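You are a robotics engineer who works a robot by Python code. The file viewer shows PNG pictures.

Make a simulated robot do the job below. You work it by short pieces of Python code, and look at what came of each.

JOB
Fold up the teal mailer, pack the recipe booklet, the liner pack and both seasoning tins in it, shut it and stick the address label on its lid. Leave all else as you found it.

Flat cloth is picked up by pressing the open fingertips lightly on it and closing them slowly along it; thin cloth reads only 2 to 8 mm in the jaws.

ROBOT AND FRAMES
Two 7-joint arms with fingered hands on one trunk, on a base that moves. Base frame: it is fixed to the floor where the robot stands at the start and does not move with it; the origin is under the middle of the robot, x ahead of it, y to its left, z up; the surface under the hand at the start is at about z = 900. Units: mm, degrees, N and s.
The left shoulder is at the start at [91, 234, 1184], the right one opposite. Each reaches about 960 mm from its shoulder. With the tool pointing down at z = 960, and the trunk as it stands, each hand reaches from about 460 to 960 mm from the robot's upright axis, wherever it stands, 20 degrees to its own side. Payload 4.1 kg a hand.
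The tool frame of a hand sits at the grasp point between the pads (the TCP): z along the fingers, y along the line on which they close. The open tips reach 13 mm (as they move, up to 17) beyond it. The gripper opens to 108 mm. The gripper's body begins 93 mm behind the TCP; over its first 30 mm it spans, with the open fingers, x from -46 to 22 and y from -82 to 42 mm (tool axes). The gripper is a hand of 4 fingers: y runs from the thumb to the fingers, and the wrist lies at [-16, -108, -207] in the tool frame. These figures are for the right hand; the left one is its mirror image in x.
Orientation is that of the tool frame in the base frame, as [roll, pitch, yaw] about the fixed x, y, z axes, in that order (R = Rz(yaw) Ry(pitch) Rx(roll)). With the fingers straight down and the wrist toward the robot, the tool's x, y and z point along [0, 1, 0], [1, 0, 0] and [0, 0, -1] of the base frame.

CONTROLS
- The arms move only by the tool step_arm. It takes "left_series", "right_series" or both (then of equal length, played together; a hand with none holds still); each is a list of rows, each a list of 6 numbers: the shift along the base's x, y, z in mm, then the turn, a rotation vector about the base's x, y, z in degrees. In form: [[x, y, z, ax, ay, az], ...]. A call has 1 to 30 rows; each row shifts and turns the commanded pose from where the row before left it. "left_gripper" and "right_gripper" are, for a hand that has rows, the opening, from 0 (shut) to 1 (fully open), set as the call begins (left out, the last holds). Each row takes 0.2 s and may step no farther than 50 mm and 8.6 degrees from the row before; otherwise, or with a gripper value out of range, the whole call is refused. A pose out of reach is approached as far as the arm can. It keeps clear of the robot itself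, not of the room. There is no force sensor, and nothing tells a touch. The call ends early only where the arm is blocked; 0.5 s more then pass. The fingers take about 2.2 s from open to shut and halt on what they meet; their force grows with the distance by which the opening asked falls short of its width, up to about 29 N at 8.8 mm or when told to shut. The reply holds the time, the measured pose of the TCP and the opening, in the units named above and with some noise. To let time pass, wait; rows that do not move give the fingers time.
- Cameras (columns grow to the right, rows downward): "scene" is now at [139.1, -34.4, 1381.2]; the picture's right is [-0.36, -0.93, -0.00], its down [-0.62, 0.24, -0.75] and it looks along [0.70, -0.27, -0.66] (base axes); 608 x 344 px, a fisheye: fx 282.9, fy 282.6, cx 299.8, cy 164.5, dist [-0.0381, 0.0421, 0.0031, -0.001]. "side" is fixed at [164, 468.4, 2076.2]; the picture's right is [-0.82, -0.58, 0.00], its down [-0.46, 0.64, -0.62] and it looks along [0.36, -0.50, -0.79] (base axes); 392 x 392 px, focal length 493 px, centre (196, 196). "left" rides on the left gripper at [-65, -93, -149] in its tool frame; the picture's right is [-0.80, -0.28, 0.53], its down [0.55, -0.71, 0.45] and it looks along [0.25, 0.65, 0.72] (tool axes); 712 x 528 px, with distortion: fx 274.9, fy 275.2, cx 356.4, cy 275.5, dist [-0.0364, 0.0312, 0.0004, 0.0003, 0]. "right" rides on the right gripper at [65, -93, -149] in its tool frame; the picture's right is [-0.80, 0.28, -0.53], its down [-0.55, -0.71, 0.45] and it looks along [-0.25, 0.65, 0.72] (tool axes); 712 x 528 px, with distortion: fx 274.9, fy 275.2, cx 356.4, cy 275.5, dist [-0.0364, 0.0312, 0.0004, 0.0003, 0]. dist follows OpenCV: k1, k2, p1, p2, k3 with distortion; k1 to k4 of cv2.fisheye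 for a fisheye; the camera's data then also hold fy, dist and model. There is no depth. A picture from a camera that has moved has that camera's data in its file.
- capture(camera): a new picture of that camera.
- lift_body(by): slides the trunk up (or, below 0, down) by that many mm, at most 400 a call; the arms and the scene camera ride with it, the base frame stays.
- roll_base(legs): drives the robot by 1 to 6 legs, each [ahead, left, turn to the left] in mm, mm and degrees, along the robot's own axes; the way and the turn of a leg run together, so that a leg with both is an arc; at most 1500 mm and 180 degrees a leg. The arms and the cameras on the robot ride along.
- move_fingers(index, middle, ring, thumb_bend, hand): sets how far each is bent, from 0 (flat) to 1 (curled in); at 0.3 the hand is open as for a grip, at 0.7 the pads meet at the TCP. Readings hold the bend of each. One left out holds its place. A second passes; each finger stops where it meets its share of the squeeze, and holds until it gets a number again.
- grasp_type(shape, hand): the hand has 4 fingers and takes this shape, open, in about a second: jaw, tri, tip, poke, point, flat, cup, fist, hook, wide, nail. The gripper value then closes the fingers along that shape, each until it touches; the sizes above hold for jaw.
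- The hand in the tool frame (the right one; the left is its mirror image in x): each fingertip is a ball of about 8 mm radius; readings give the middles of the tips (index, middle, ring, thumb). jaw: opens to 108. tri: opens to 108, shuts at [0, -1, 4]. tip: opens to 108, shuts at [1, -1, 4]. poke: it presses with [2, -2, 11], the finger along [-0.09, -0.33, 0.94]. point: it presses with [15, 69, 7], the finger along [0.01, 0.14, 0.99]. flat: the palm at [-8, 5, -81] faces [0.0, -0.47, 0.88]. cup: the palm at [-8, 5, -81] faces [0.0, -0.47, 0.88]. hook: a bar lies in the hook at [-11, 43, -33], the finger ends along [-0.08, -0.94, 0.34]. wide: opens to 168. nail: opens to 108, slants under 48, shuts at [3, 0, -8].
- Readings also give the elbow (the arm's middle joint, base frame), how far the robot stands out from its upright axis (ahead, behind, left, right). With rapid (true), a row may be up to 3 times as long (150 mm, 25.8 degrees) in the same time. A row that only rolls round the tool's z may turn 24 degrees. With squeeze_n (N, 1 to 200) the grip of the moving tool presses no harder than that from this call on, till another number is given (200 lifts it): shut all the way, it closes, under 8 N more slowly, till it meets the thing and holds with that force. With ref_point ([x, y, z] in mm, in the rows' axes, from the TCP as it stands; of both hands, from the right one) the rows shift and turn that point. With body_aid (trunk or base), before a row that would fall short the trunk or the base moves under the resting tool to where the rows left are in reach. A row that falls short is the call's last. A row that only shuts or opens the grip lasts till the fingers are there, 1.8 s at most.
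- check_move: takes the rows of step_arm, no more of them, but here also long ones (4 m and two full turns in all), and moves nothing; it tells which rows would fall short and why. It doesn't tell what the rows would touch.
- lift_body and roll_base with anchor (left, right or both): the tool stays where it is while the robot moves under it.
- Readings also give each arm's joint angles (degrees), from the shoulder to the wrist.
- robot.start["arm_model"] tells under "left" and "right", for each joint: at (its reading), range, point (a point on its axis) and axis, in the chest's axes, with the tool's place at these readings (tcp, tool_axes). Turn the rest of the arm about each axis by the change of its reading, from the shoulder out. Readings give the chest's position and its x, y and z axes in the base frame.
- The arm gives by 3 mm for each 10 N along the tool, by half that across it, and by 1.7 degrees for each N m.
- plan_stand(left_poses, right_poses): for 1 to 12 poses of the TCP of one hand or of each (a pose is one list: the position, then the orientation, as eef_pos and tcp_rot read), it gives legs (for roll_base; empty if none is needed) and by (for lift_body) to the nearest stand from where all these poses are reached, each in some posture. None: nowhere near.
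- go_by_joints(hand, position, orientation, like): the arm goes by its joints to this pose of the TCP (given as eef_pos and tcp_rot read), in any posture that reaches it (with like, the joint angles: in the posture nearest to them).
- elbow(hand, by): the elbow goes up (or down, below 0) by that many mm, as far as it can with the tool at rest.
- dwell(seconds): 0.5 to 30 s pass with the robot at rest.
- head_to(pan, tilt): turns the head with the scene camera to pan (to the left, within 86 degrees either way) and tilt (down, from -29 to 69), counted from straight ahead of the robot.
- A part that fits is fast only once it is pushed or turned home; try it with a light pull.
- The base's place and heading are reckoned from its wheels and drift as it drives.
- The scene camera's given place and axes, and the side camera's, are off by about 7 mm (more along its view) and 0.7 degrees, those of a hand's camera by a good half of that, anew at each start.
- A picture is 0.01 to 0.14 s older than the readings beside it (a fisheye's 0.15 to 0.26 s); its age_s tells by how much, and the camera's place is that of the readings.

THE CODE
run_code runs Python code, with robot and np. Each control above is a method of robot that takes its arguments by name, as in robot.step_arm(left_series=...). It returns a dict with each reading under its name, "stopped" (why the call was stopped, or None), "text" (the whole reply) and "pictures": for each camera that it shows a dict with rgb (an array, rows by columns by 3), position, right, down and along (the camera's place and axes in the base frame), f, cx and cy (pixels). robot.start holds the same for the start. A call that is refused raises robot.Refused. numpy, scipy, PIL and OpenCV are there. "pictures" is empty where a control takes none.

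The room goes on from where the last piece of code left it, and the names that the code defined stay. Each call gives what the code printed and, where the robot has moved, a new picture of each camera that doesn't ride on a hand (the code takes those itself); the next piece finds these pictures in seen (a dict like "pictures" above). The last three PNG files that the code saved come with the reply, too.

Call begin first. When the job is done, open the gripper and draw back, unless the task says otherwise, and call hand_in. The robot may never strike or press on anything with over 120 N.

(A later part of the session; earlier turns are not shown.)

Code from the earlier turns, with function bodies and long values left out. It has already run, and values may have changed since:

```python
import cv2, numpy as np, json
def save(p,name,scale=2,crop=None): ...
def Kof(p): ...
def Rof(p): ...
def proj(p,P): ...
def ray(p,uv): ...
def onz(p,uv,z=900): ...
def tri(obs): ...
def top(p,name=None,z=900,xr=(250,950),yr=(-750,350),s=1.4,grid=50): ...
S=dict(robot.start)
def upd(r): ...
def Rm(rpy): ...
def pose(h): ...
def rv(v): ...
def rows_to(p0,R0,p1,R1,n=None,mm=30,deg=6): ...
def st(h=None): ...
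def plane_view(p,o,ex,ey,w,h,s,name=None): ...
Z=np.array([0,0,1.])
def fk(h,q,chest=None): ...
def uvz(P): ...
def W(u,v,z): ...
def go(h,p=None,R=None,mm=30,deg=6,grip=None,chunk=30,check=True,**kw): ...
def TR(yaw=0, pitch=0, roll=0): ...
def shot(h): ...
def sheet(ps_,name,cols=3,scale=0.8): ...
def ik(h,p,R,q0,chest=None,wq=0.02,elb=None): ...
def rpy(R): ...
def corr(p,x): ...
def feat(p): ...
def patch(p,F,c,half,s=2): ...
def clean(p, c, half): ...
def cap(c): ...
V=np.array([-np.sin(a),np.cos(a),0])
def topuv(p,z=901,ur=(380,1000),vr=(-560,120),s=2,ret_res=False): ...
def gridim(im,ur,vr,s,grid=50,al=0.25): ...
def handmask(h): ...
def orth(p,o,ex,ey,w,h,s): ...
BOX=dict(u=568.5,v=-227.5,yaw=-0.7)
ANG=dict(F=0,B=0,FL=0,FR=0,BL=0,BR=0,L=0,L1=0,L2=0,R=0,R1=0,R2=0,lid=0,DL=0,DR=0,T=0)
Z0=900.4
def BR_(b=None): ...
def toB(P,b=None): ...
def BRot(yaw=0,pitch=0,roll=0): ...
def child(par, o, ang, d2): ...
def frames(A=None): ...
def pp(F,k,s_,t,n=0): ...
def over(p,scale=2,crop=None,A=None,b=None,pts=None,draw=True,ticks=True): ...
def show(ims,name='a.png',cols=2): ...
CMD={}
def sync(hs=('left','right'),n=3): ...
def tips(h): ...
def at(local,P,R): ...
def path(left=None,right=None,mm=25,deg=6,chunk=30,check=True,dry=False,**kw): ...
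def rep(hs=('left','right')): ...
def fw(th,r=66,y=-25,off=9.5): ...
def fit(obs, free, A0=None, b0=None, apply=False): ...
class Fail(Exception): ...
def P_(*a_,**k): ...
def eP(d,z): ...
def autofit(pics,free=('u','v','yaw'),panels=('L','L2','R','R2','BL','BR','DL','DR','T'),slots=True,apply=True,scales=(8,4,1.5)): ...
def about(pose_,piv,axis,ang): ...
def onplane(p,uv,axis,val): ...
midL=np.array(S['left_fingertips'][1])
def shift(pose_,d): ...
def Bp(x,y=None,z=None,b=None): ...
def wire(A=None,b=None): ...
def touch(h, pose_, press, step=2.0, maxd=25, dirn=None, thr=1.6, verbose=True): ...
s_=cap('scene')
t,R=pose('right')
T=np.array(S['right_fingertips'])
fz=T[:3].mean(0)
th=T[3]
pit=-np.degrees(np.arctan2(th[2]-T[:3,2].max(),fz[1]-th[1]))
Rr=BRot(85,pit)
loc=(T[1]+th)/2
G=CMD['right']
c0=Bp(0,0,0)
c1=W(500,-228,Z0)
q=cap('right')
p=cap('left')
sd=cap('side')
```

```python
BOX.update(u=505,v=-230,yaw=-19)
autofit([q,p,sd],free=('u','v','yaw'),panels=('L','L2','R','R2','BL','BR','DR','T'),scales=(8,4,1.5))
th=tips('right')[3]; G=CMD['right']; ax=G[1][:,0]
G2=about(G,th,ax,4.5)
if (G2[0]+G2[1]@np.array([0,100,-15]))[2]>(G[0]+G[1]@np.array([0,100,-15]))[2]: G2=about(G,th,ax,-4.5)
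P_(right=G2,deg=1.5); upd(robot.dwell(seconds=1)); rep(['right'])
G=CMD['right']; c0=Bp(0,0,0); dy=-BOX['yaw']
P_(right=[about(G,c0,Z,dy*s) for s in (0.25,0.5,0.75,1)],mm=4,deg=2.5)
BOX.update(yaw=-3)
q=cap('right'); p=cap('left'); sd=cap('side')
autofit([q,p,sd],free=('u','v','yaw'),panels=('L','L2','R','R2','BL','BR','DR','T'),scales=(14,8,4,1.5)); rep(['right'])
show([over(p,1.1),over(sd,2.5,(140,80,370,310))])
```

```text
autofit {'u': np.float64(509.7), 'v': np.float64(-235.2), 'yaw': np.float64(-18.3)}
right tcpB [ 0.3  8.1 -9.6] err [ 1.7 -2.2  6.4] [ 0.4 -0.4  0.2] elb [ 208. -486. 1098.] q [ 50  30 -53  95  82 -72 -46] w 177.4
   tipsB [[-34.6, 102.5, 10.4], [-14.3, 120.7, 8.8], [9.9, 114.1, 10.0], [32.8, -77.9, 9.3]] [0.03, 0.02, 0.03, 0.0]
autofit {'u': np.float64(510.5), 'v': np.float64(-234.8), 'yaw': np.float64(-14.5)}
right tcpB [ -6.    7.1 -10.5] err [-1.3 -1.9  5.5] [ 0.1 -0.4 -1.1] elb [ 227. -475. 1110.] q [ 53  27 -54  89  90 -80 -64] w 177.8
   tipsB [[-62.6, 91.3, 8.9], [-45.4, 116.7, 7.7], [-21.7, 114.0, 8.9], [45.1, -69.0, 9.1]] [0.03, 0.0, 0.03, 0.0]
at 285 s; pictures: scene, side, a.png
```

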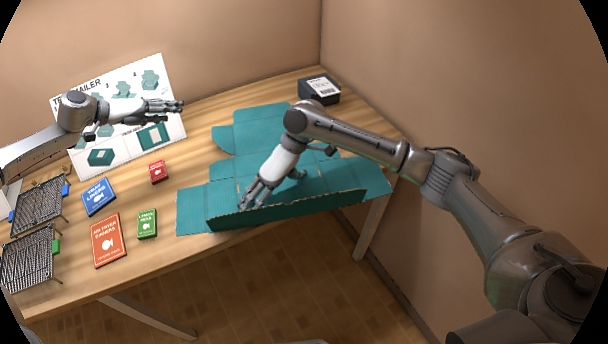

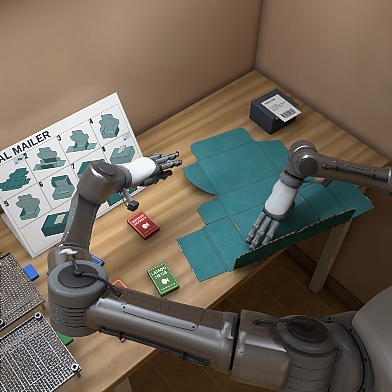

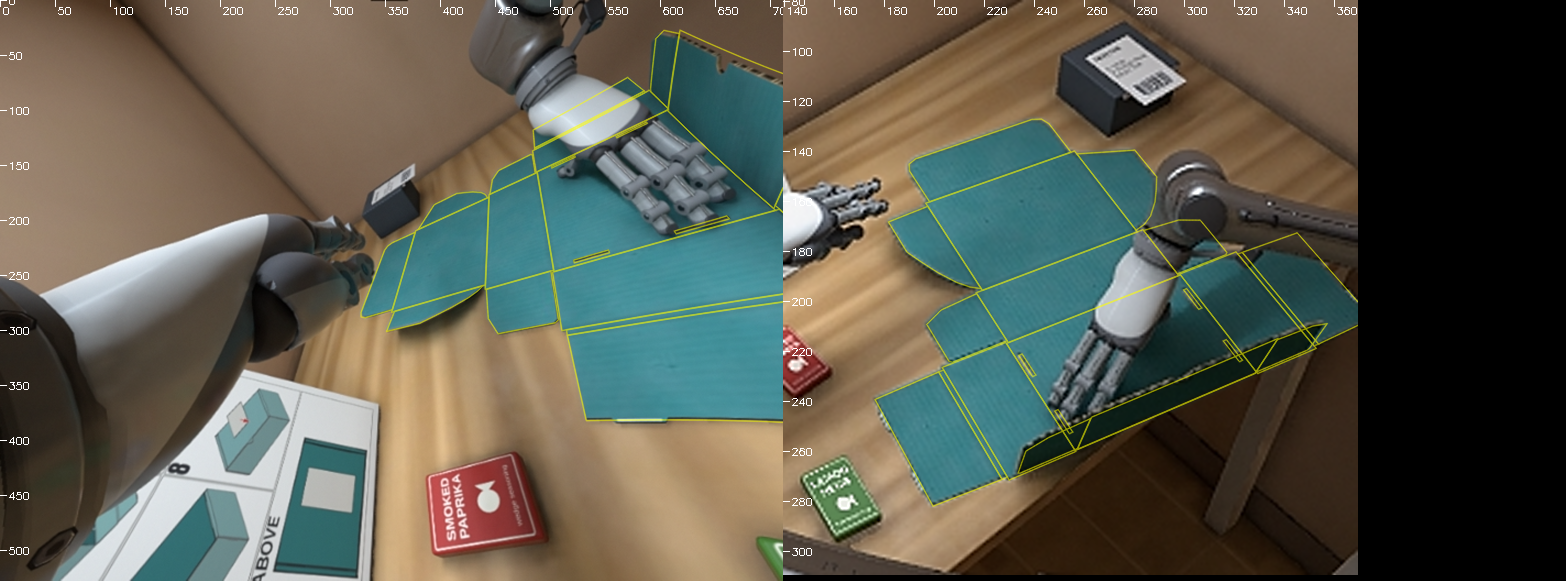

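```python
th=tips('right')[3]; G=shift(CMD['right'],4*Z); ax=G[1][:,0]
G2=about(G,th,ax,3.0)
if (G2[0]+G2[1]@np.array([0,100,-15]))[2]<(G[0]+G[1]@np.array([0,100,-15]))[2]: G2=about(G,th,ax,-3.0)
P_(right=G2,deg=1.5); rep(['right'])
G=CMD['right']
P_(right=[about(G,th,Z,18*s) for s in (0.25,0.5,0.75,1)],mm=4,deg=2)
BOX.update(yaw=-1,u=494,v=-243)
q=cap('right'); p=cap('left'); sd=cap('side')
autofit([q,p,sd],free=('u','v','yaw'),panels=('L','L2','R','R2','BL','BR','DR','T'),scales=(14,8,4,1.5)); rep(['right'])
show([over(p,1.1),over(sd,2.5,(140,80,370,310))])
```

```text
right tcpB [-6.9  8.  -6.8] err [-1.8 -1.9  0.3] [-0.4  0.1 -0.2] elb [ 230. -472. 1111.] q [ 53  27 -52  87  93 -81 -66] w 177.9
   tipsB [[-64.0, 91.6, 17.0], [-52.0, 109.8, 12.2], [-23.7, 113.9, 16.7], [45.9, -67.9, 8.7]] [0.03, 0.02, 0.03, 0.0]
autofit {'u': np.float64(490.6), 'v': np.float64(-240.9), 'yaw': np.float64(-2.7)}
right tcpB [-9.7  1.5 -5.7] err [-0.9 -1.7  1.4] [-0.2 -0.4  0.2] elb [ 235. -473. 1120.] q [ 55  27 -54  86  98 -91 -81] w 179.3
   tipsB [[-74.0, 81.7, 21.2], [-66.1, 97.4, 13.6], [-38.5, 104.7, 18.2], [51.4, -68.0, 9.7]] [0.0, 0.02, 0.03, 0.0]
at 289 s; pictures: scene, side, a.png
```

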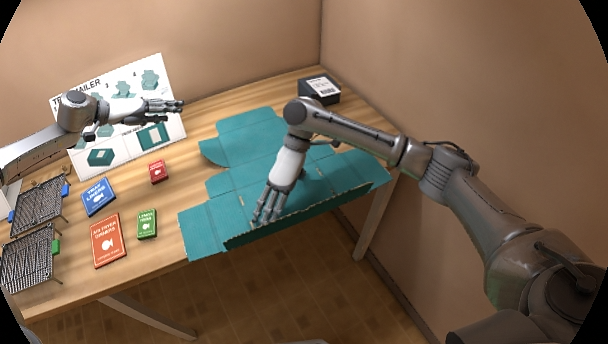

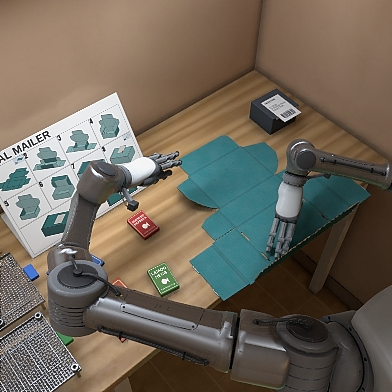

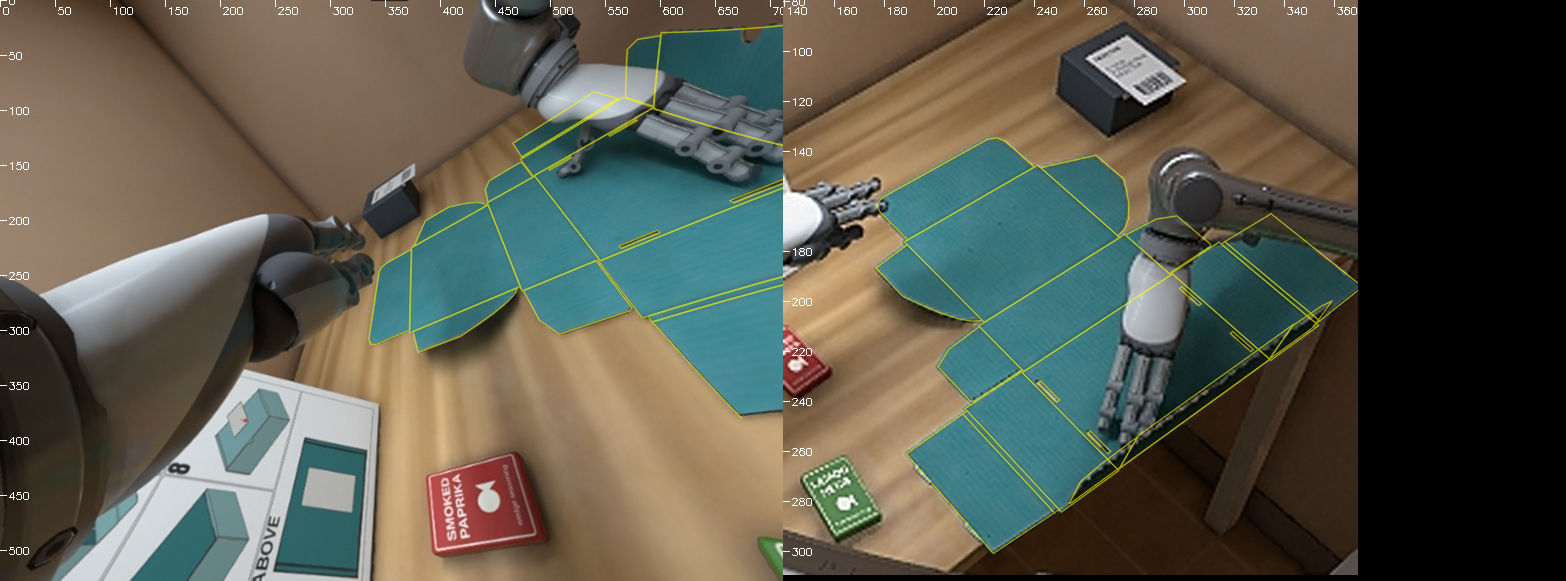

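```python
P_(right=shift(about(CMD['right'],tips('right')[3],Z,-6),6*Z),check=False)
P_(right=shift(CMD['right'],110*Z))
upd(robot.grasp_type(shape='jaw',hand='right'))
P_(right=[(Bp(-20,0,140),BRot(60,0)),(Bp(-70,10,140),BRot(0,5))],chunk=6,right_gripper=0.6)
q=cap('right'); p=cap('left'); autofit([q,p],free=('u','v','yaw'),panels=('L','L2','R','R2','BL','BR','DR','T'),scales=(4,1.5))
Rl=BRot(-90,30)
print(path(left=[at(midL,Bp(200,230,120),BRot(-80,25)),at(midL,Bp(205,215,60),Rl),at(midL,Bp(205,50,48),Rl)],dry=True))
show([over(p,1.1),over(q,1.1)]); rep()
```

```text
autofit {'u': np.float64(489.3), 'v': np.float64(-240.8), 'yaw': np.float64(-2.1)}
True
left tcpB [238.8 282.  149.5] err [ 2.9  0.6 -0.5] [0.2 0.6 0.2] elb [ 459.  392. 1297.] q [ 65  73 -83  76 -27  39 102] w 29.7
   tipsB [[247.7, 193.4, 191.9], [274.6, 182.9, 196.9], [287.3, 210.4, 181.0], [234.8, 237.2, 192.0]] [0.07, 0.0, 0.14, 0.72]
right tcpB [-71.4   8.8 141.3] err [-2.7 -1.8  1.3] [ 0.  -0.2  0.3] elb [ 156. -497. 1055.] q [  40   32  -55  141   19 -104   64] w 64.8
   tipsB [[-30.9, 15.9, 140.9], [-31.6, -1.3, 141.0], [-30.6, -19.9, 144.6], [-111.7, 5.9, 134.5]] [0.46, 0.46, 0.46, 0.46]
at 298 s; pictures: scene, side, a.png
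```

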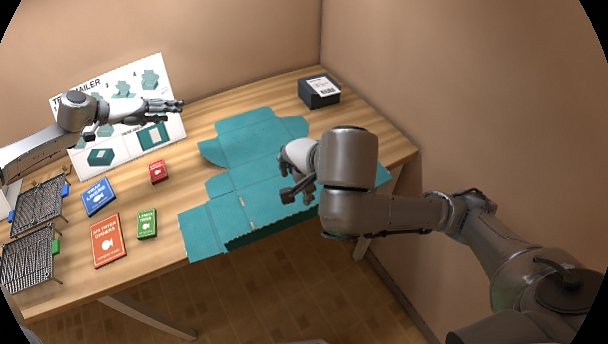

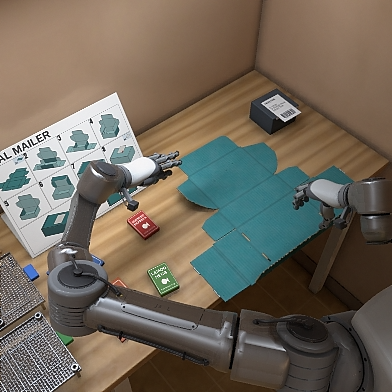

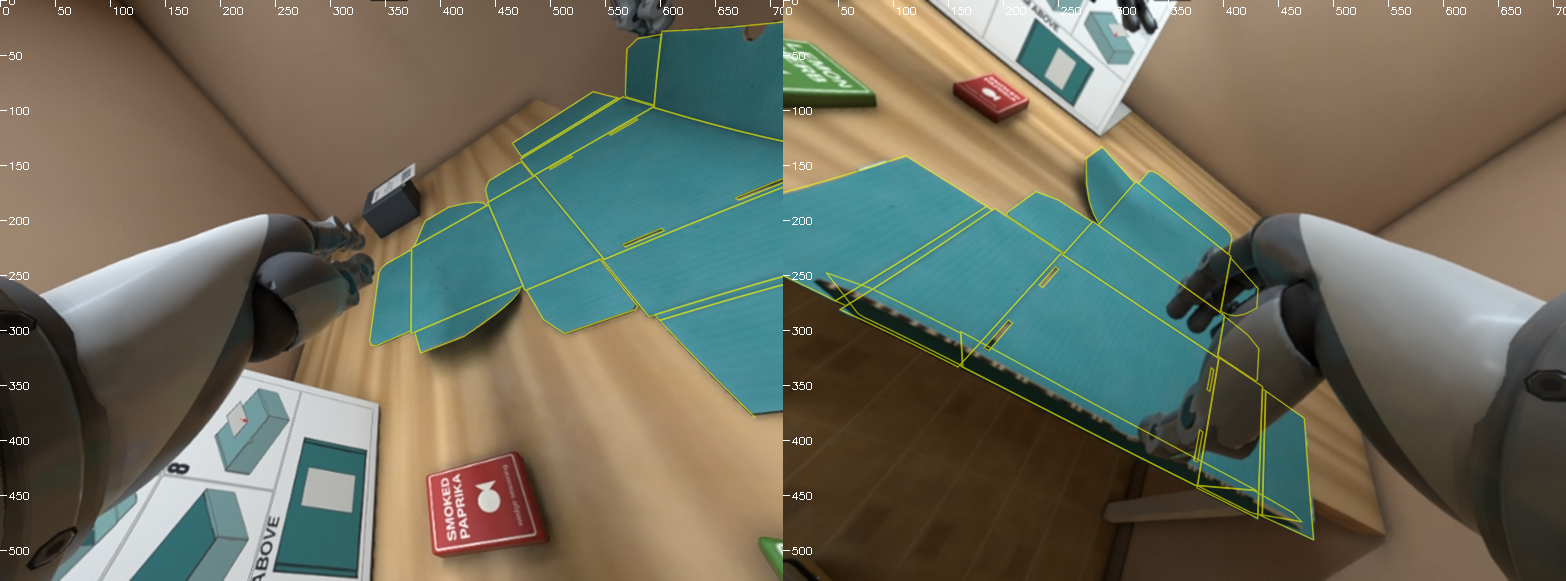

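```python
ANG['F']=77; sync()
P_(left=at(midL,Bp(200,235,130),BRot(-80,22))); upd(robot.grasp_type(shape='flat',hand='left'))
gp=pp(frames(),'F',60,-10); Rr=BRot(0,90-ANG['F'])
P_(right=[(Bp(gp+[-5,0,55]),BRot(0,5)),(Bp(gp),Rr)],mm=15)
upd(robot.step_arm(right_series=[[0]*6],right_gripper=0.0,squeeze_n=20)); upd(robot.dwell(seconds=1))
G0=CMD['right']; piv=W(446,-230,900)
P_(right=[about(G0,piv,V,-t) for t in (4,8,12,16,20,24,27)],mm=4,deg=2); upd(robot.dwell(seconds=0.5)); rep(['right'])
p=cap('left'); q=cap('right'); sd=cap('side'); show([over(p,1.1,draw=False),over(sd,2.5,(140,80,370,310),draw=False)])
```

```text
right tcpB [-115.4    9.    27.4] err [-0.2 -0.2 -1.8] [-0.1  0.2  0.3] elb [ -63. -492.  985.] q [  9  40 -69 125 -53 -57  82] w 0.2
   tipsB [[-110.3, 15.0, 26.2], [-109.9, -1.7, 26.8], [-112.3, -18.7, 30.2], [-121.6, 10.4, 18.8]] [0.71, 0.71, 0.71, 0.68]
at 312 s; pictures: scene, side, a.png
```

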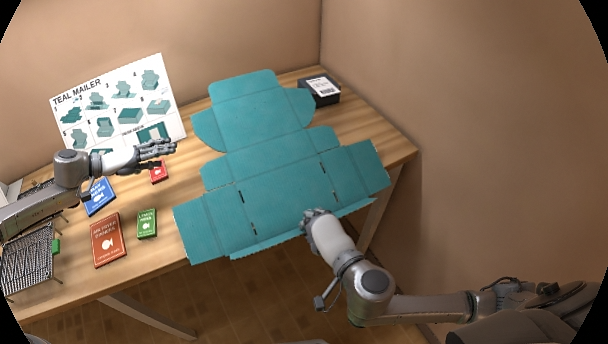

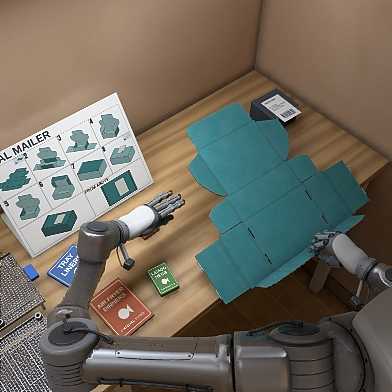

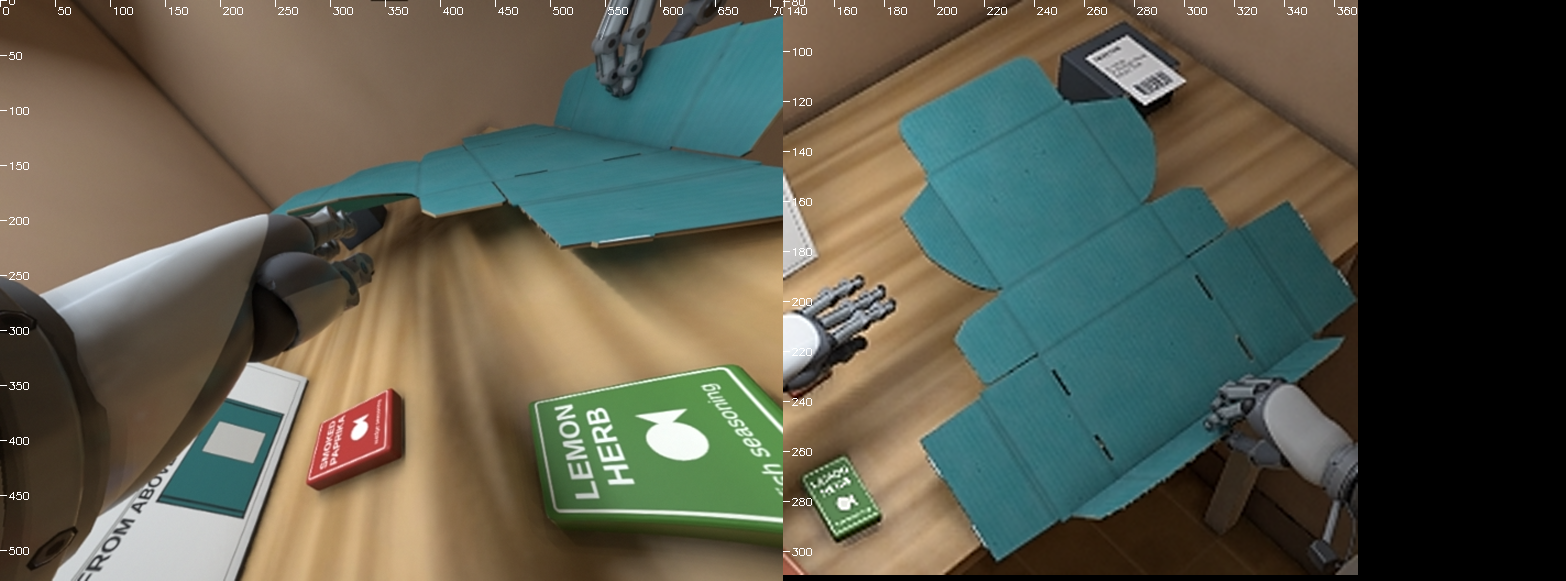

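```python
P_(left=[at(midL,Bp(205,215,68),BRot(-88,25)),at(midL,Bp(205,120,56),BRot(-90,27)),at(midL,Bp(205,45,52),BRot(-90,29))],mm=15); rep(['left'])
p=cap('left')
P_(right=[about(G0,piv,V,-t) for t in (24,21,19)],mm=4,deg=2); upd(robot.dwell(seconds=0.5))
p2=cap('left'); sd=cap('side'); rep(['left'])
show([over(p,1.5,(200,50,712,400),draw=False),over(p2,1.5,(200,50,712,400),draw=False)])
```

```text
left tcpB [190.7 132.1 -22.2] err [-2.  -2.2 -0.4] [-0.1  0.  -0.3] elb [ 469.  286. 1126.] q [ 48  45 -74  59 -16  42  70] w 0.1
   tipsB [[177.2, 54.2, 52.1], [202.2, 43.4, 46.4], [224.7, 52.9, 51.4], [175.8, 101.3, 29.4]] [0.0, 0.01, 0.0, 0.7]
left tcpB [190.1 132.3 -22. ] err [-2.6 -2.  -0.2] [ 0.1 -0.1 -0.1] elb [ 464.  288. 1127.] q [ 48  46 -74  60 -16  42  70] w 0.1
   tipsB [[176.8, 54.1, 52.0], [201.8, 43.3, 46.3], [224.3, 52.9, 51.4], [175.2, 101.2, 29.4]] [0.0, 0.01, 0.0, 0.7]
at 318 s; pictures: scene, side, a.png
```

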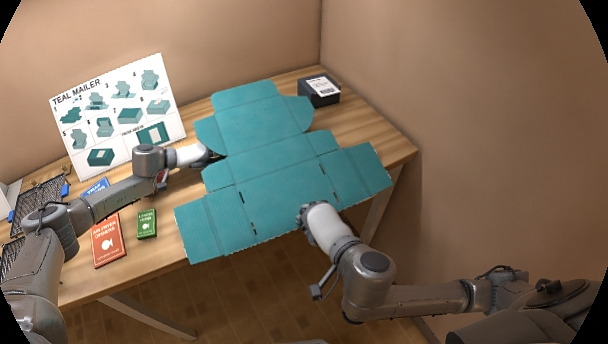

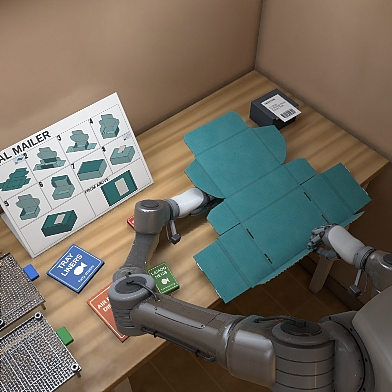

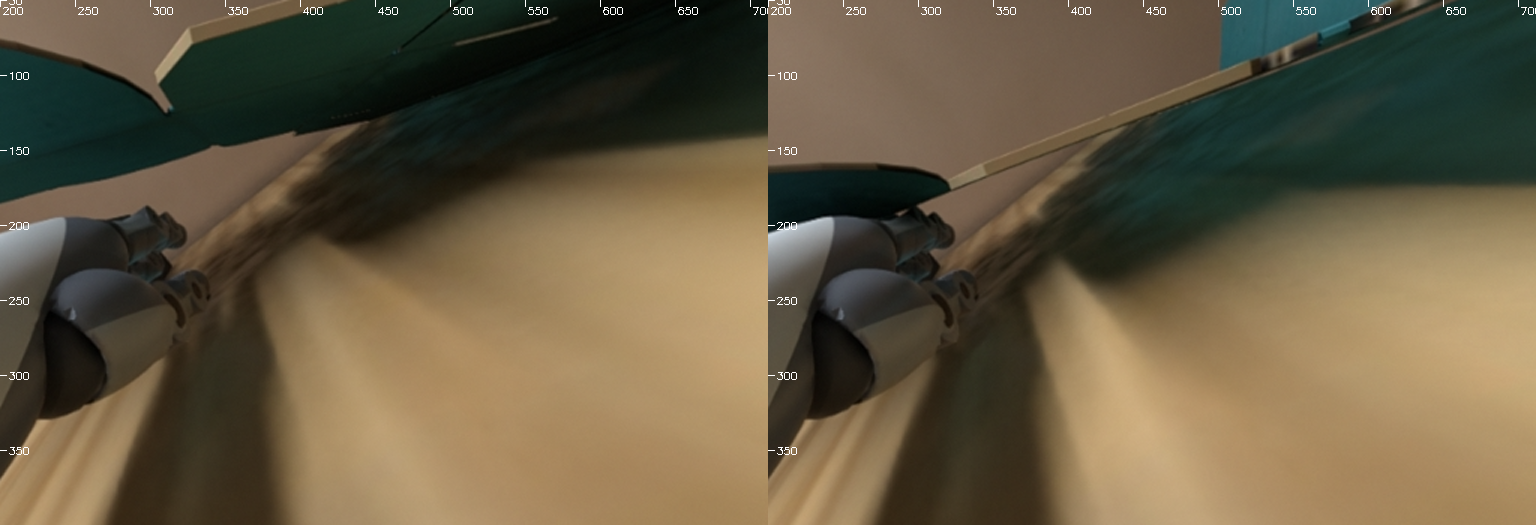

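```python
P_(right=[about(G0,piv,V,-t) for t in (17,16)],mm=4,deg=2)
upd(robot.step_arm(right_series=[[0]*6],right_gripper=0.6)); upd(robot.dwell(seconds=0.5))
G=CMD['right']; P_(right=shift(G,-G[1][:,2]*60),mm=15)
P_(right=[(Bp(-110,20,150),BRot(0,12)),(Bp(-45,40,160),BRot(0,0))],chunk=6)
upd(robot.grasp_type(shape='point',hand='right'))
q=cap('right'); sd=cap('side'); show([over(q,1.1),over(sd,2.5,(140,80,370,310),draw=False)])
```

```text
CHECK 6 ['right hand would fall short: row 1, 2, 3 (row 1: joint 4 at its end (1 is at the shoulder); short by 17.0 mm and 5.0 degrees; another posture of the arm reaches the last pose; with body_aid the robot looks for a place from which the rows are in reach)', 'right fingertips at the last pose, as now bent (base frame): [[425.0, -306.0, 1055.0], [420.0, -324.0, 1055.0], [415.0, -342.0, 1059.0], [345.0, -296.0, 1056.0]]']
Traceback (most recent call last):
  File "code51", line 5, in <module>
    P_(right=[(Bp(-110,20,150),BRot(0,12)),(Bp(-45,40,160),BRot(0,0))],chunk=6)
    ~~^^^^^^^^^^^^^^^^^^^^^^^^^^^^^^^^^^^^^^^^^^^^^^^^^^^^^^^^^^^^^^^^^^^^^^^^^
  File "code25", line 4, in P_
    if not path(*a_,**k): raise Fail()
                          ^^^^^^^^^^^^
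Fail
at 323 s; pictures: scene, side
```

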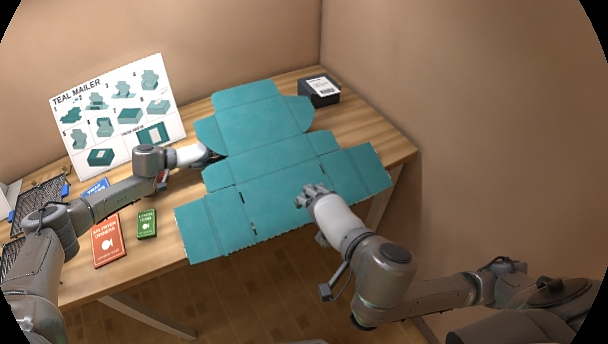

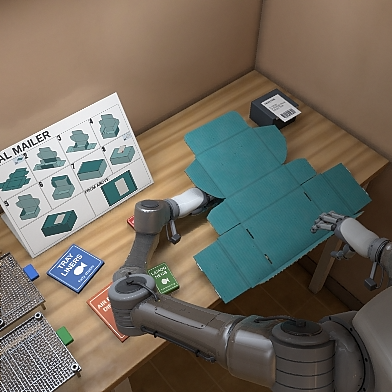

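```python
rep(['right'])
P_(right=[(Bp(-85,20,118),BRot(0,12)),(Bp(-40,40,135),BRot(0,0))],chunk=6)
upd(robot.grasp_type(shape='point',hand='right'))
q=cap('right'); sd=cap('side'); rep(['right']); BOX['tilt']=16; 
show([over(q,1.1),over(sd,2.5,(140,80,370,310),draw=False)]); BOX['tilt']=0
```

```text
right tcpB [-135.8    8.1   94.4] err [ 1.5 -0.8 -0.4] [ 0.3 -0.1  0.2] elb [  -9. -502.  995.] q [ 17  39 -71 144 -31 -78  66] w 65.1
   tipsB [[-99.1, 16.5, 110.1], [-98.5, -1.8, 110.9], [-101.1, -19.5, 112.9], [-170.0, 4.8, 72.4]] [0.46, 0.46, 0.46, 0.46]
right tcpB [-38.4  40.3 133.8] err [ 1.6  0.3 -1.2] [-0.  -0.1 -0. ] elb [ 181. -409. 1012.] q [  38   16  -47  131   16 -111   51] w 0.0
   tipsB [[29.7, 55.9, 134.0], [-47.7, 29.6, 187.3], [-48.9, 14.0, 198.8], [-1.3, 52.4, 163.4]] [0.27, 0.96, 0.98, 0.96]
at 327 s; pictures: scene, side, a.png
```

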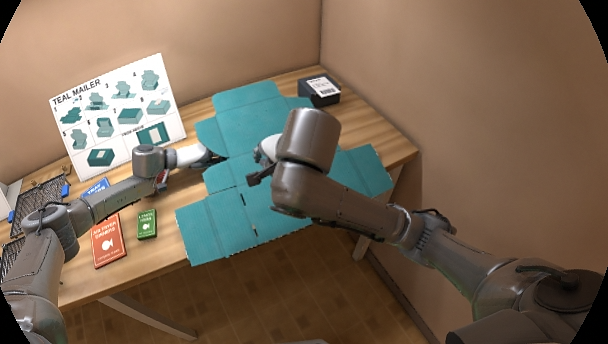

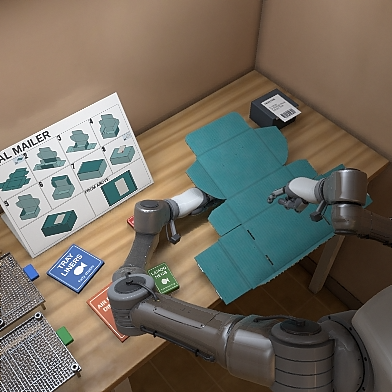

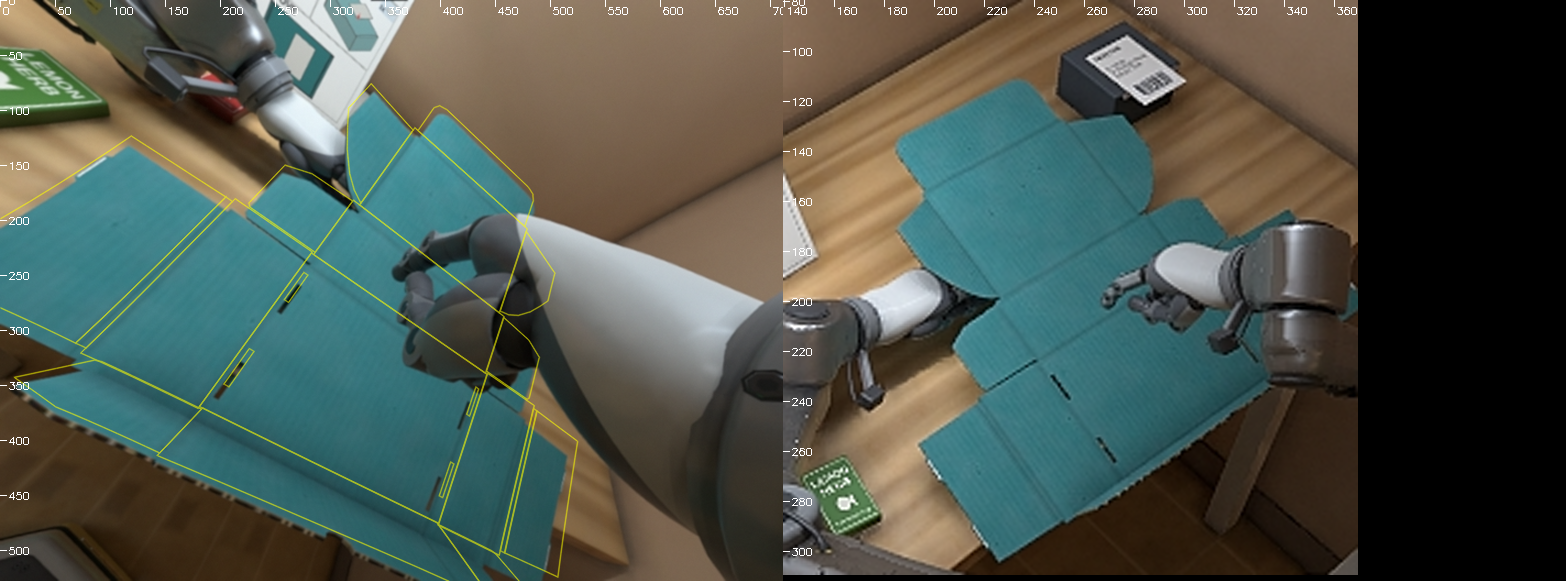

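```python
Rr=BRot(0,0); idxR=np.array(S['right_fingertips'][0])
P_(right=at(idxR,Bp(20,55,50),Rr),mm=20); P_(right=[at(idxR,Bp(22,55,20),Rr),at(idxR,Bp(24,55,1.5),Rr)],mm=5); upd(robot.dwell(seconds=0.5))
q=cap('right'); sd=cap('side'); ANG['B']=30
autofit([q,sd],free=('u','v','yaw'),panels=('L','L2','R','R2'),scales=(8,4,1.5))
autofit([q,sd],free=('B','lid','DL'),panels=('BL','BR','DL','DR','T'),slots=False,scales=(8,4,1.5)); rep()
show([over(q,1.1),over(sd,2.5,(140,80,370,310))])
```

```text
autofit {'u': np.float64(475.3), 'v': np.float64(-242.9), 'yaw': np.float64(-3.5)}
autofit {'B': np.float64(31.2), 'lid': np.float64(4.8), 'DL': np.float64(22.1)}
left tcpB [201.8 141.9 -23.1] err [-1.4 -0.2 -1.3] [ 0.1  0.2 -0.1] elb [ 464.  283. 1128.] q [ 48  45 -74  60 -16  42  70] w 0.0
   tipsB [[190.4, 61.9, 54.8], [216.1, 53.4, 45.3], [238.4, 63.6, 50.3], [188.0, 110.6, 28.4]] [0.0, 0.01, 0.0, 0.7]
right tcpB [-26.6  41.8   5.7] err [4.5 0.6 4.3] [-0.1 -1.6 -0.1] elb [ 103. -415.  972.] q [ 26  20 -56 122   4 -90  51] w 103.3
   tipsB [[41.9, 58.6, 8.7], [-34.8, 30.7, 66.0], [-39.1, 13.9, 73.1], [7.5, 53.5, 35.8]] [0.27, 0.99, 1.0, 0.99]
at 332 s; pictures: scene, side, a.png
```

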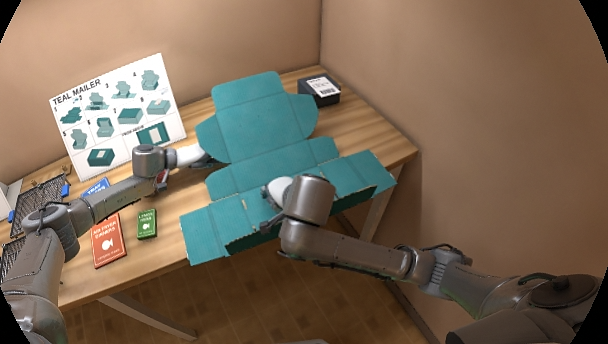

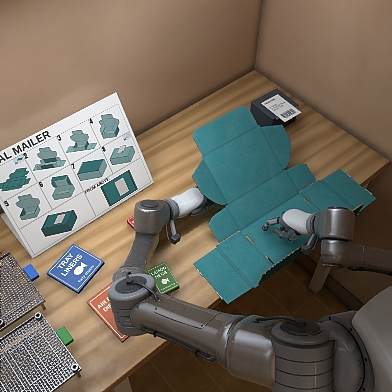

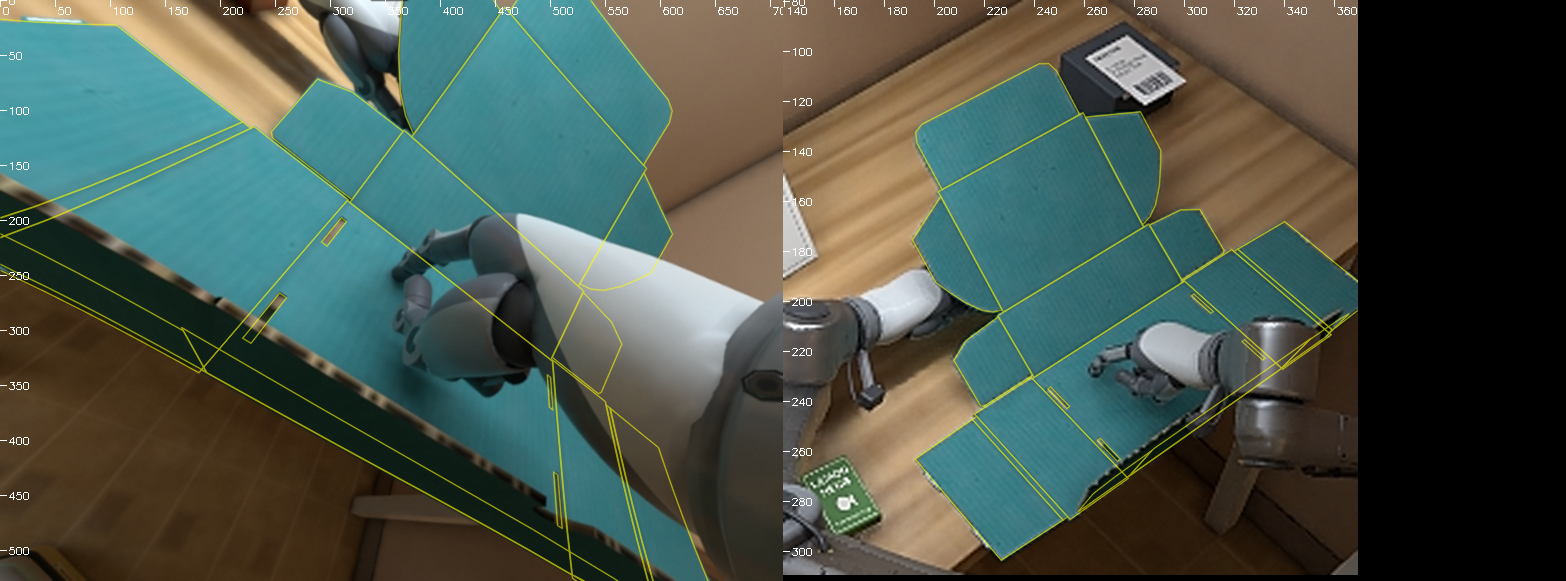

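```python
idxL=np.array(S['left_fingertips'][0]); print(idxL)
Yb=BR_()[:,1]
def poseL(ang,r,y=60,roll=0,yaw=-90,pitch=30):
    t=np.radians(ang); return at(idxL,Bp(80.5+r*np.cos(t),y,r*np.sin(t)),rv(-Yb*roll)@BRot(yaw,pitch))
P_(left=[poseL(t,122-(t-27)*0.1,yaw=-89-(t-27)*0.08) for t in (33,42,51,60,68,75)],mm=6); upd(robot.dwell(seconds=0.5))
q=cap('right'); sd=cap('side'); s_=cap('scene'); ANG['B']=78
autofit([q,sd],free=('u','v','yaw'),panels=('L','L2','R','R2'),scales=(8,4,1.5))
autofit([q,s_,sd],free=('B','lid'),panels=('BL','BR','DL','DR','T'),slots=False,scales=(8,4,1.5)); rep()
show([over(q,1.1),over(s_,2.5,(140,20,420,270))])
```

```text
[-13.5 107.5 -29.4]
autofit {'u': np.float64(474.6), 'v': np.float64(-242.0), 'yaw': np.float64(-3.4)}
autofit {'B': np.float64(79.3), 'lid': np.float64(2.9)}
left tcpB [126.7 136.8  33.9] err [-2.4  0.3 -0.1] [-0.2  0.2  0.3] elb [ 457.  342. 1157.] q [ 46  55 -72  82 -20  33  76] w 103.5
   tipsB [[109.9, 61.7, 108.0], [134.7, 48.9, 104.2], [157.7, 57.6, 109.0], [110.7, 107.6, 86.1]] [0.01, 0.01, 0.0, 0.7]
right tcpB [-26.8  40.8   6. ] err [3.6 0.4 4.6] [ 0.  -1.8  0.1] elb [ 102. -414.  970.] q [ 26  20 -56 122   4 -90  51] w 0.1
   tipsB [[39.2, 57.6, 8.0], [-35.1, 29.6, 66.3], [-39.3, 12.7, 73.3], [7.3, 52.5, 36.2]] [0.28, 0.99, 1.0, 0.99]
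at 337 s; pictures: scene, side, a.png
```

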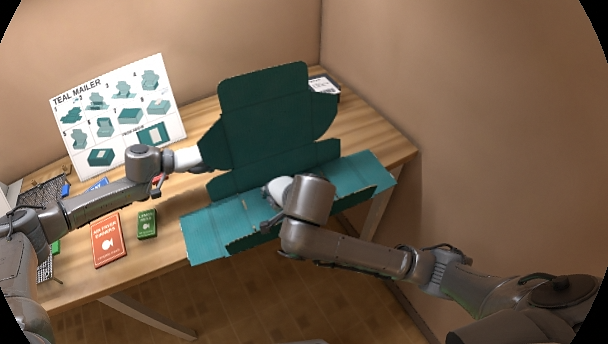

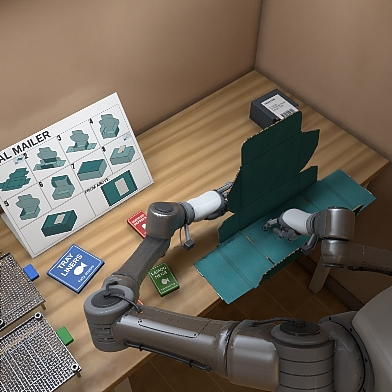

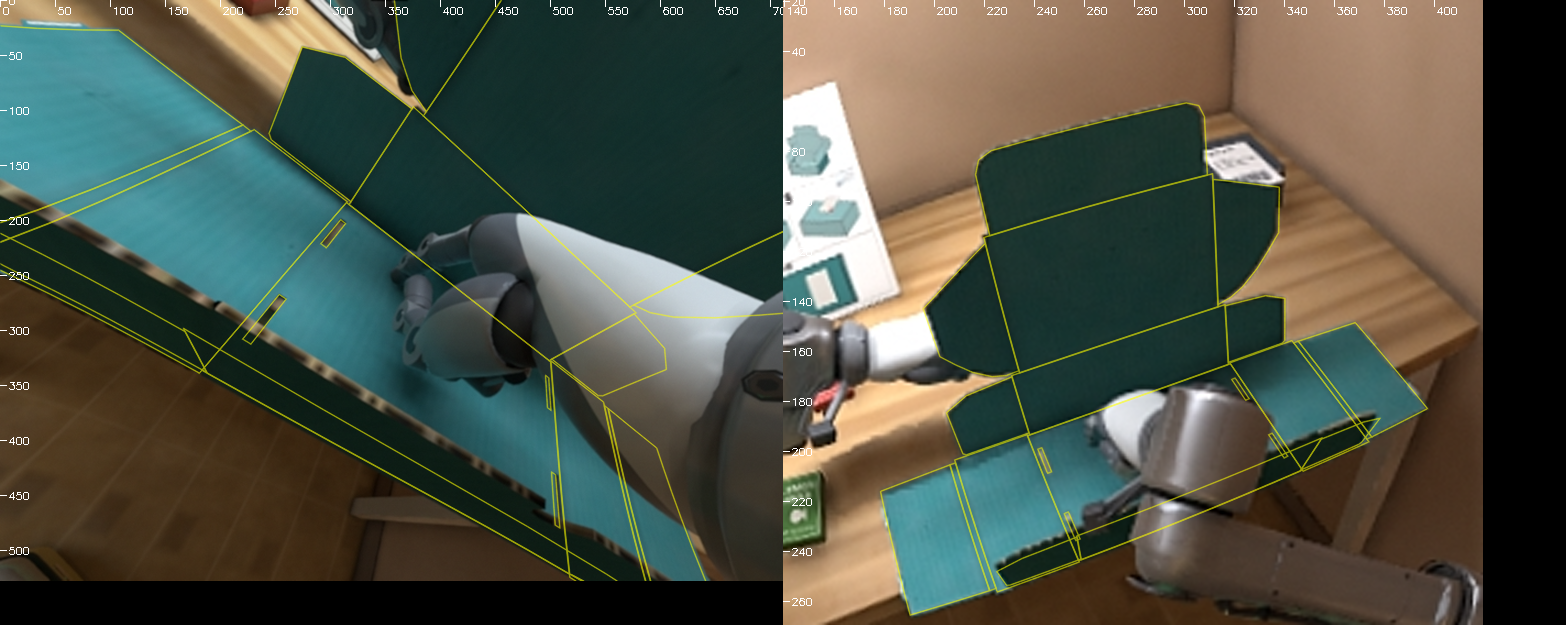

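```python
tp=tips('right')[0]
P_(right=about(CMD['right'],tp,Yb,-12),deg=2,mm=6); rep(['right'])
P_(left=[poseL(t,116-(t-75)*0.3,yaw=-94,roll=(t-75)*0.9) for t in (83,92,101,110)],mm=6,deg=3); upd(robot.dwell(seconds=0.5))
q=cap('right'); sd=cap('side'); p=cap('left'); ANG['B']=114
autofit([q,sd],free=('u','v','yaw'),panels=('L','L2','R','R2'),scales=(8,4,1.5)); rep()
show([over(p,1.1),over(sd,2.5,(140,80,370,310))])
```

```text
right tcpB [-24.4  42.3  -8.3] err [3.1 1.9 4.6] [-0.  -1.6  0. ] elb [  57. -422.  959.] q [ 20  23 -60 120 -11 -76  54] w 103.6
   tipsB [[39.8, 59.0, 7.1], [-44.9, 31.2, 49.0], [-50.5, 14.4, 55.1], [2.8, 54.0, 28.2]] [0.28, 0.99, 1.0, 0.99]
autofit {'u': np.float64(475.5), 'v': np.float64(-242.4), 'yaw': np.float64(-2.6)}
left tcpB [100.7 136.8  43.8] err [-2.4  0.6  2.4] [-0.4  0.2 -0.1] elb [ 417.  386. 1134.] q [ 35  58 -64  99 -35  14  57] w 0.1
   tipsB [[41.2, 62.4, 104.6], [67.0, 48.9, 108.2], [85.1, 57.5, 123.4], [58.8, 108.7, 79.7]] [0.0, 0.01, 0.0, 0.7]
right tcpB [-24.8  42.6  -8.6] err [3.  1.4 4.3] [-0.3 -1.6  0. ] elb [  57. -422.  959.] q [ 20  23 -60 120 -11 -76  54] w 0.0
   tipsB [[40.4, 58.5, 7.2], [-45.6, 32.0, 48.7], [-51.5, 15.3, 54.8], [2.4, 54.0, 27.9]] [0.28, 0.99, 1.0, 0.99]
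at 342 s; pictures: scene, side, a.png
```

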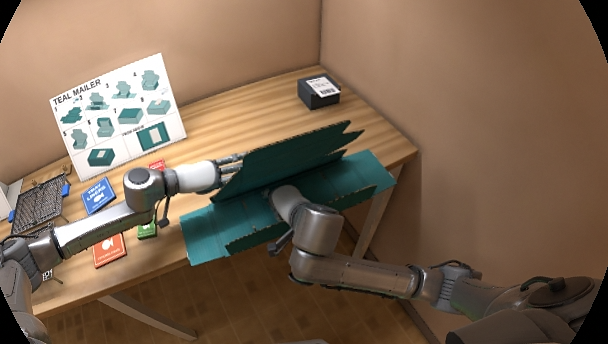

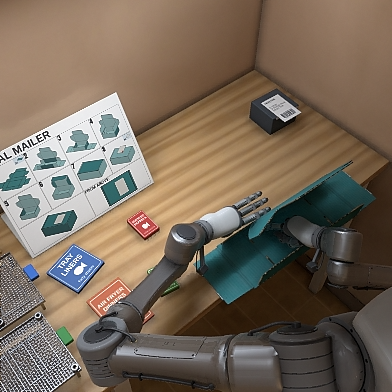

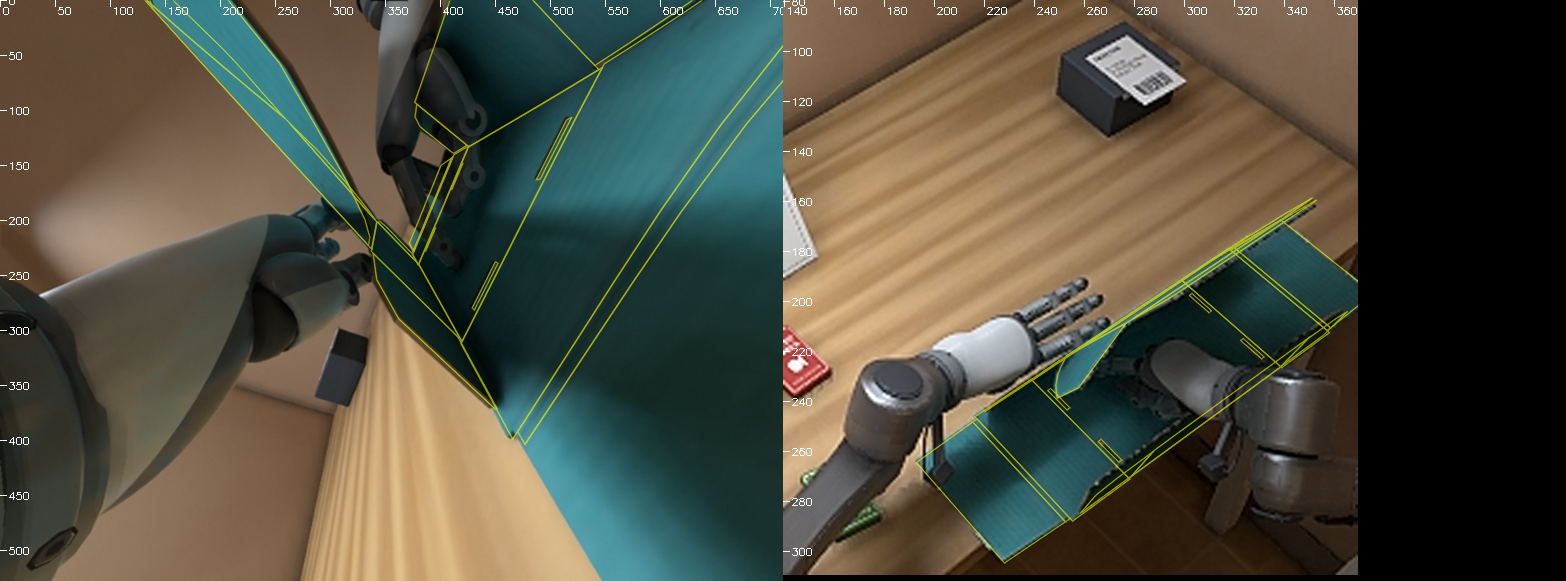

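```python
P_(left=[poseL(t,104-(t-110)*0.3,yaw=-94,roll=31+(t-110)*0.75) for t in (118,126)],mm=5,deg=3); upd(robot.dwell(seconds=0.5))
p=cap('left'); rep(); im1=over(p,1.1,A=dict(B=130))
P_(left=[poseL(t,100,yaw=-94,roll=max(0,(t-75)*0.9)) for t in (115,100,85,70)],mm=10,deg=4); upd(robot.dwell(seconds=0.5))
p2=cap('left'); q=cap('right'); s_=cap('scene'); sd=cap('side'); ANG['B']=88
autofit([q,sd,p2],free=('u','v','yaw'),panels=('L','L2','R','R2'),scales=(4,1.5))
autofit([q,s_,sd],free=('B','lid'),panels=('BL','BR','DL','DR','T'),slots=False,scales=(8,4,1.5))
show([im1,over(p2,1.1)])
```

```text
left tcpB [ 88.2 136.5  35.4] err [-2.2  0.1  1. ] [-0.3  0.5  0.1] elb [ 393.  395. 1101.] q [ 28  56 -59 103 -42   8  48] w 103.5
   tipsB [[26.8, 61.9, 77.0], [47.9, 50.1, 89.3], [58.6, 57.9, 111.6], [40.5, 107.6, 64.2]] [0.02, 0.03, 0.0, 0.7]
right tcpB [-24.5  42.5  -8.8] err [3.3 1.3 4.1] [-0.3 -1.6  0. ] elb [  57. -422.  959.] q [ 20  23 -60 120 -11 -76  54] w 103.7
   tipsB [[39.5, 58.9, 6.5], [-45.3, 31.9, 48.5], [-51.1, 15.2, 54.6], [2.8, 53.9, 27.7]] [0.28, 0.99, 1.0, 0.99]
autofit {'u': np.float64(473.0), 'v': np.float64(-242.6), 'yaw': np.float64(-3.1)}
autofit {'B': np.float64(88.9), 'lid': np.float64(0.4)}
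at 348 s; pictures: scene, side, a.png
```

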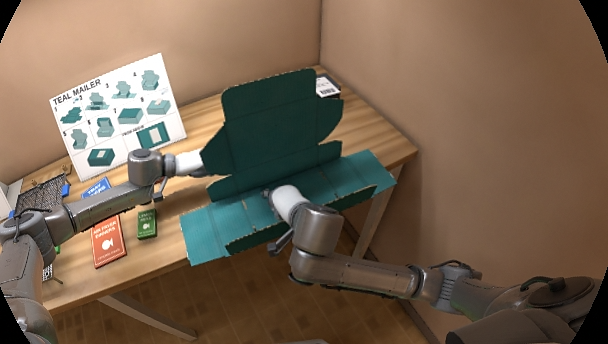

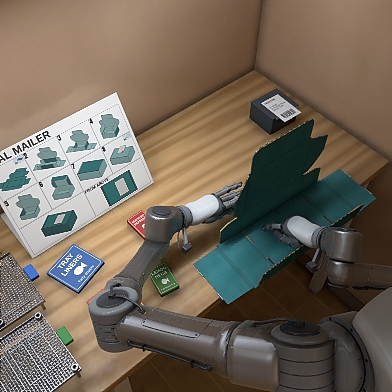

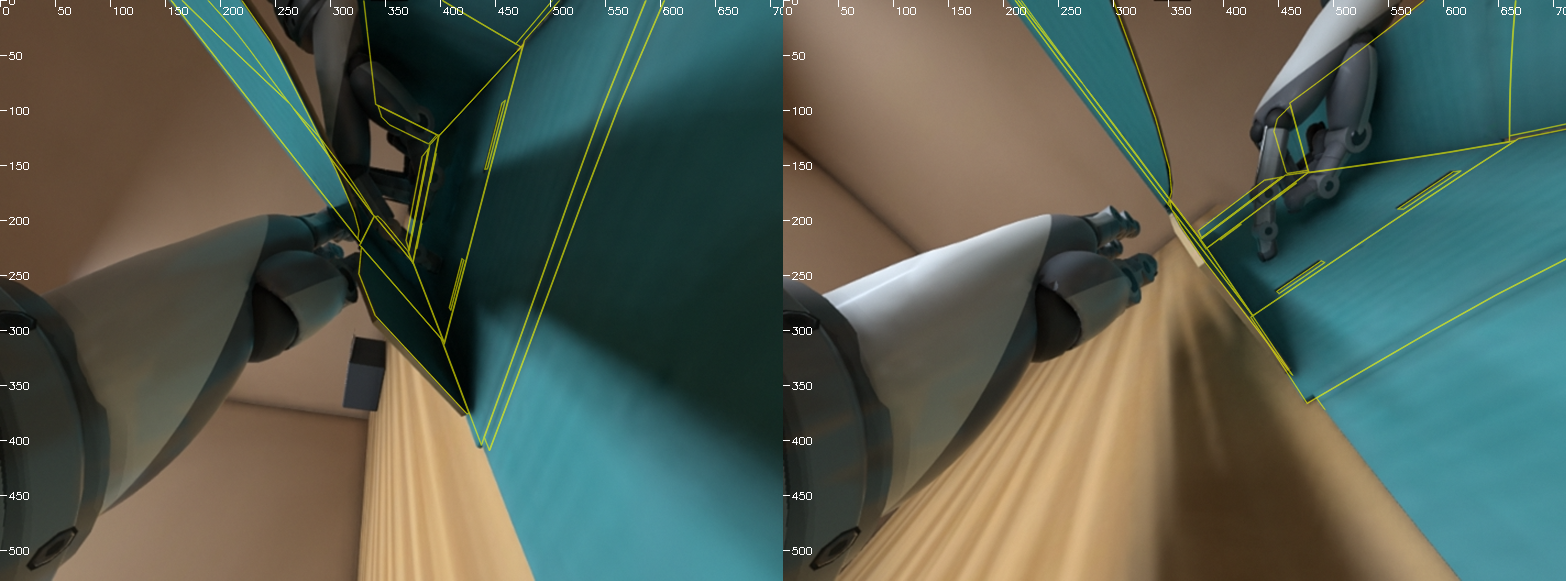

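```python
P_(left=[poseL(t,100,yaw=-94,roll=max(0,(t-75)*0.85)) for t in (80,95,110,122,130.5)],mm=8,deg=4); upd(robot.dwell(seconds=0.5))
p=cap('left'); im1=over(p,1.1,A=dict(B=134))
P_(left=[poseL(t,100,yaw=-94,roll=max(0,(t-75)*0.9)) for t in (115,100,85,70)],mm=10,deg=4); upd(robot.dwell(seconds=0.5))
p2=cap('left'); q=cap('right'); s_=cap('scene'); sd=cap('side'); ANG['B']=92
autofit([q,sd,p2],free=('u','v','yaw'),panels=('L','L2','R','R2'),scales=(4,1.5))
autofit([q,s_,sd],free=('B','lid'),panels=('BL','BR','DL','DR','T'),slots=False,scales=(8,4,1.5))
show([im1,over(q,1.1,A=dict(F=86))])
```

```text
autofit {'u': np.float64(473.4), 'v': np.float64(-242.7), 'yaw': np.float64(-3.1)}
autofit {'B': np.float64(98.1), 'lid': np.float64(5.0)}
at 356 s; pictures: scene, side, a.png
```

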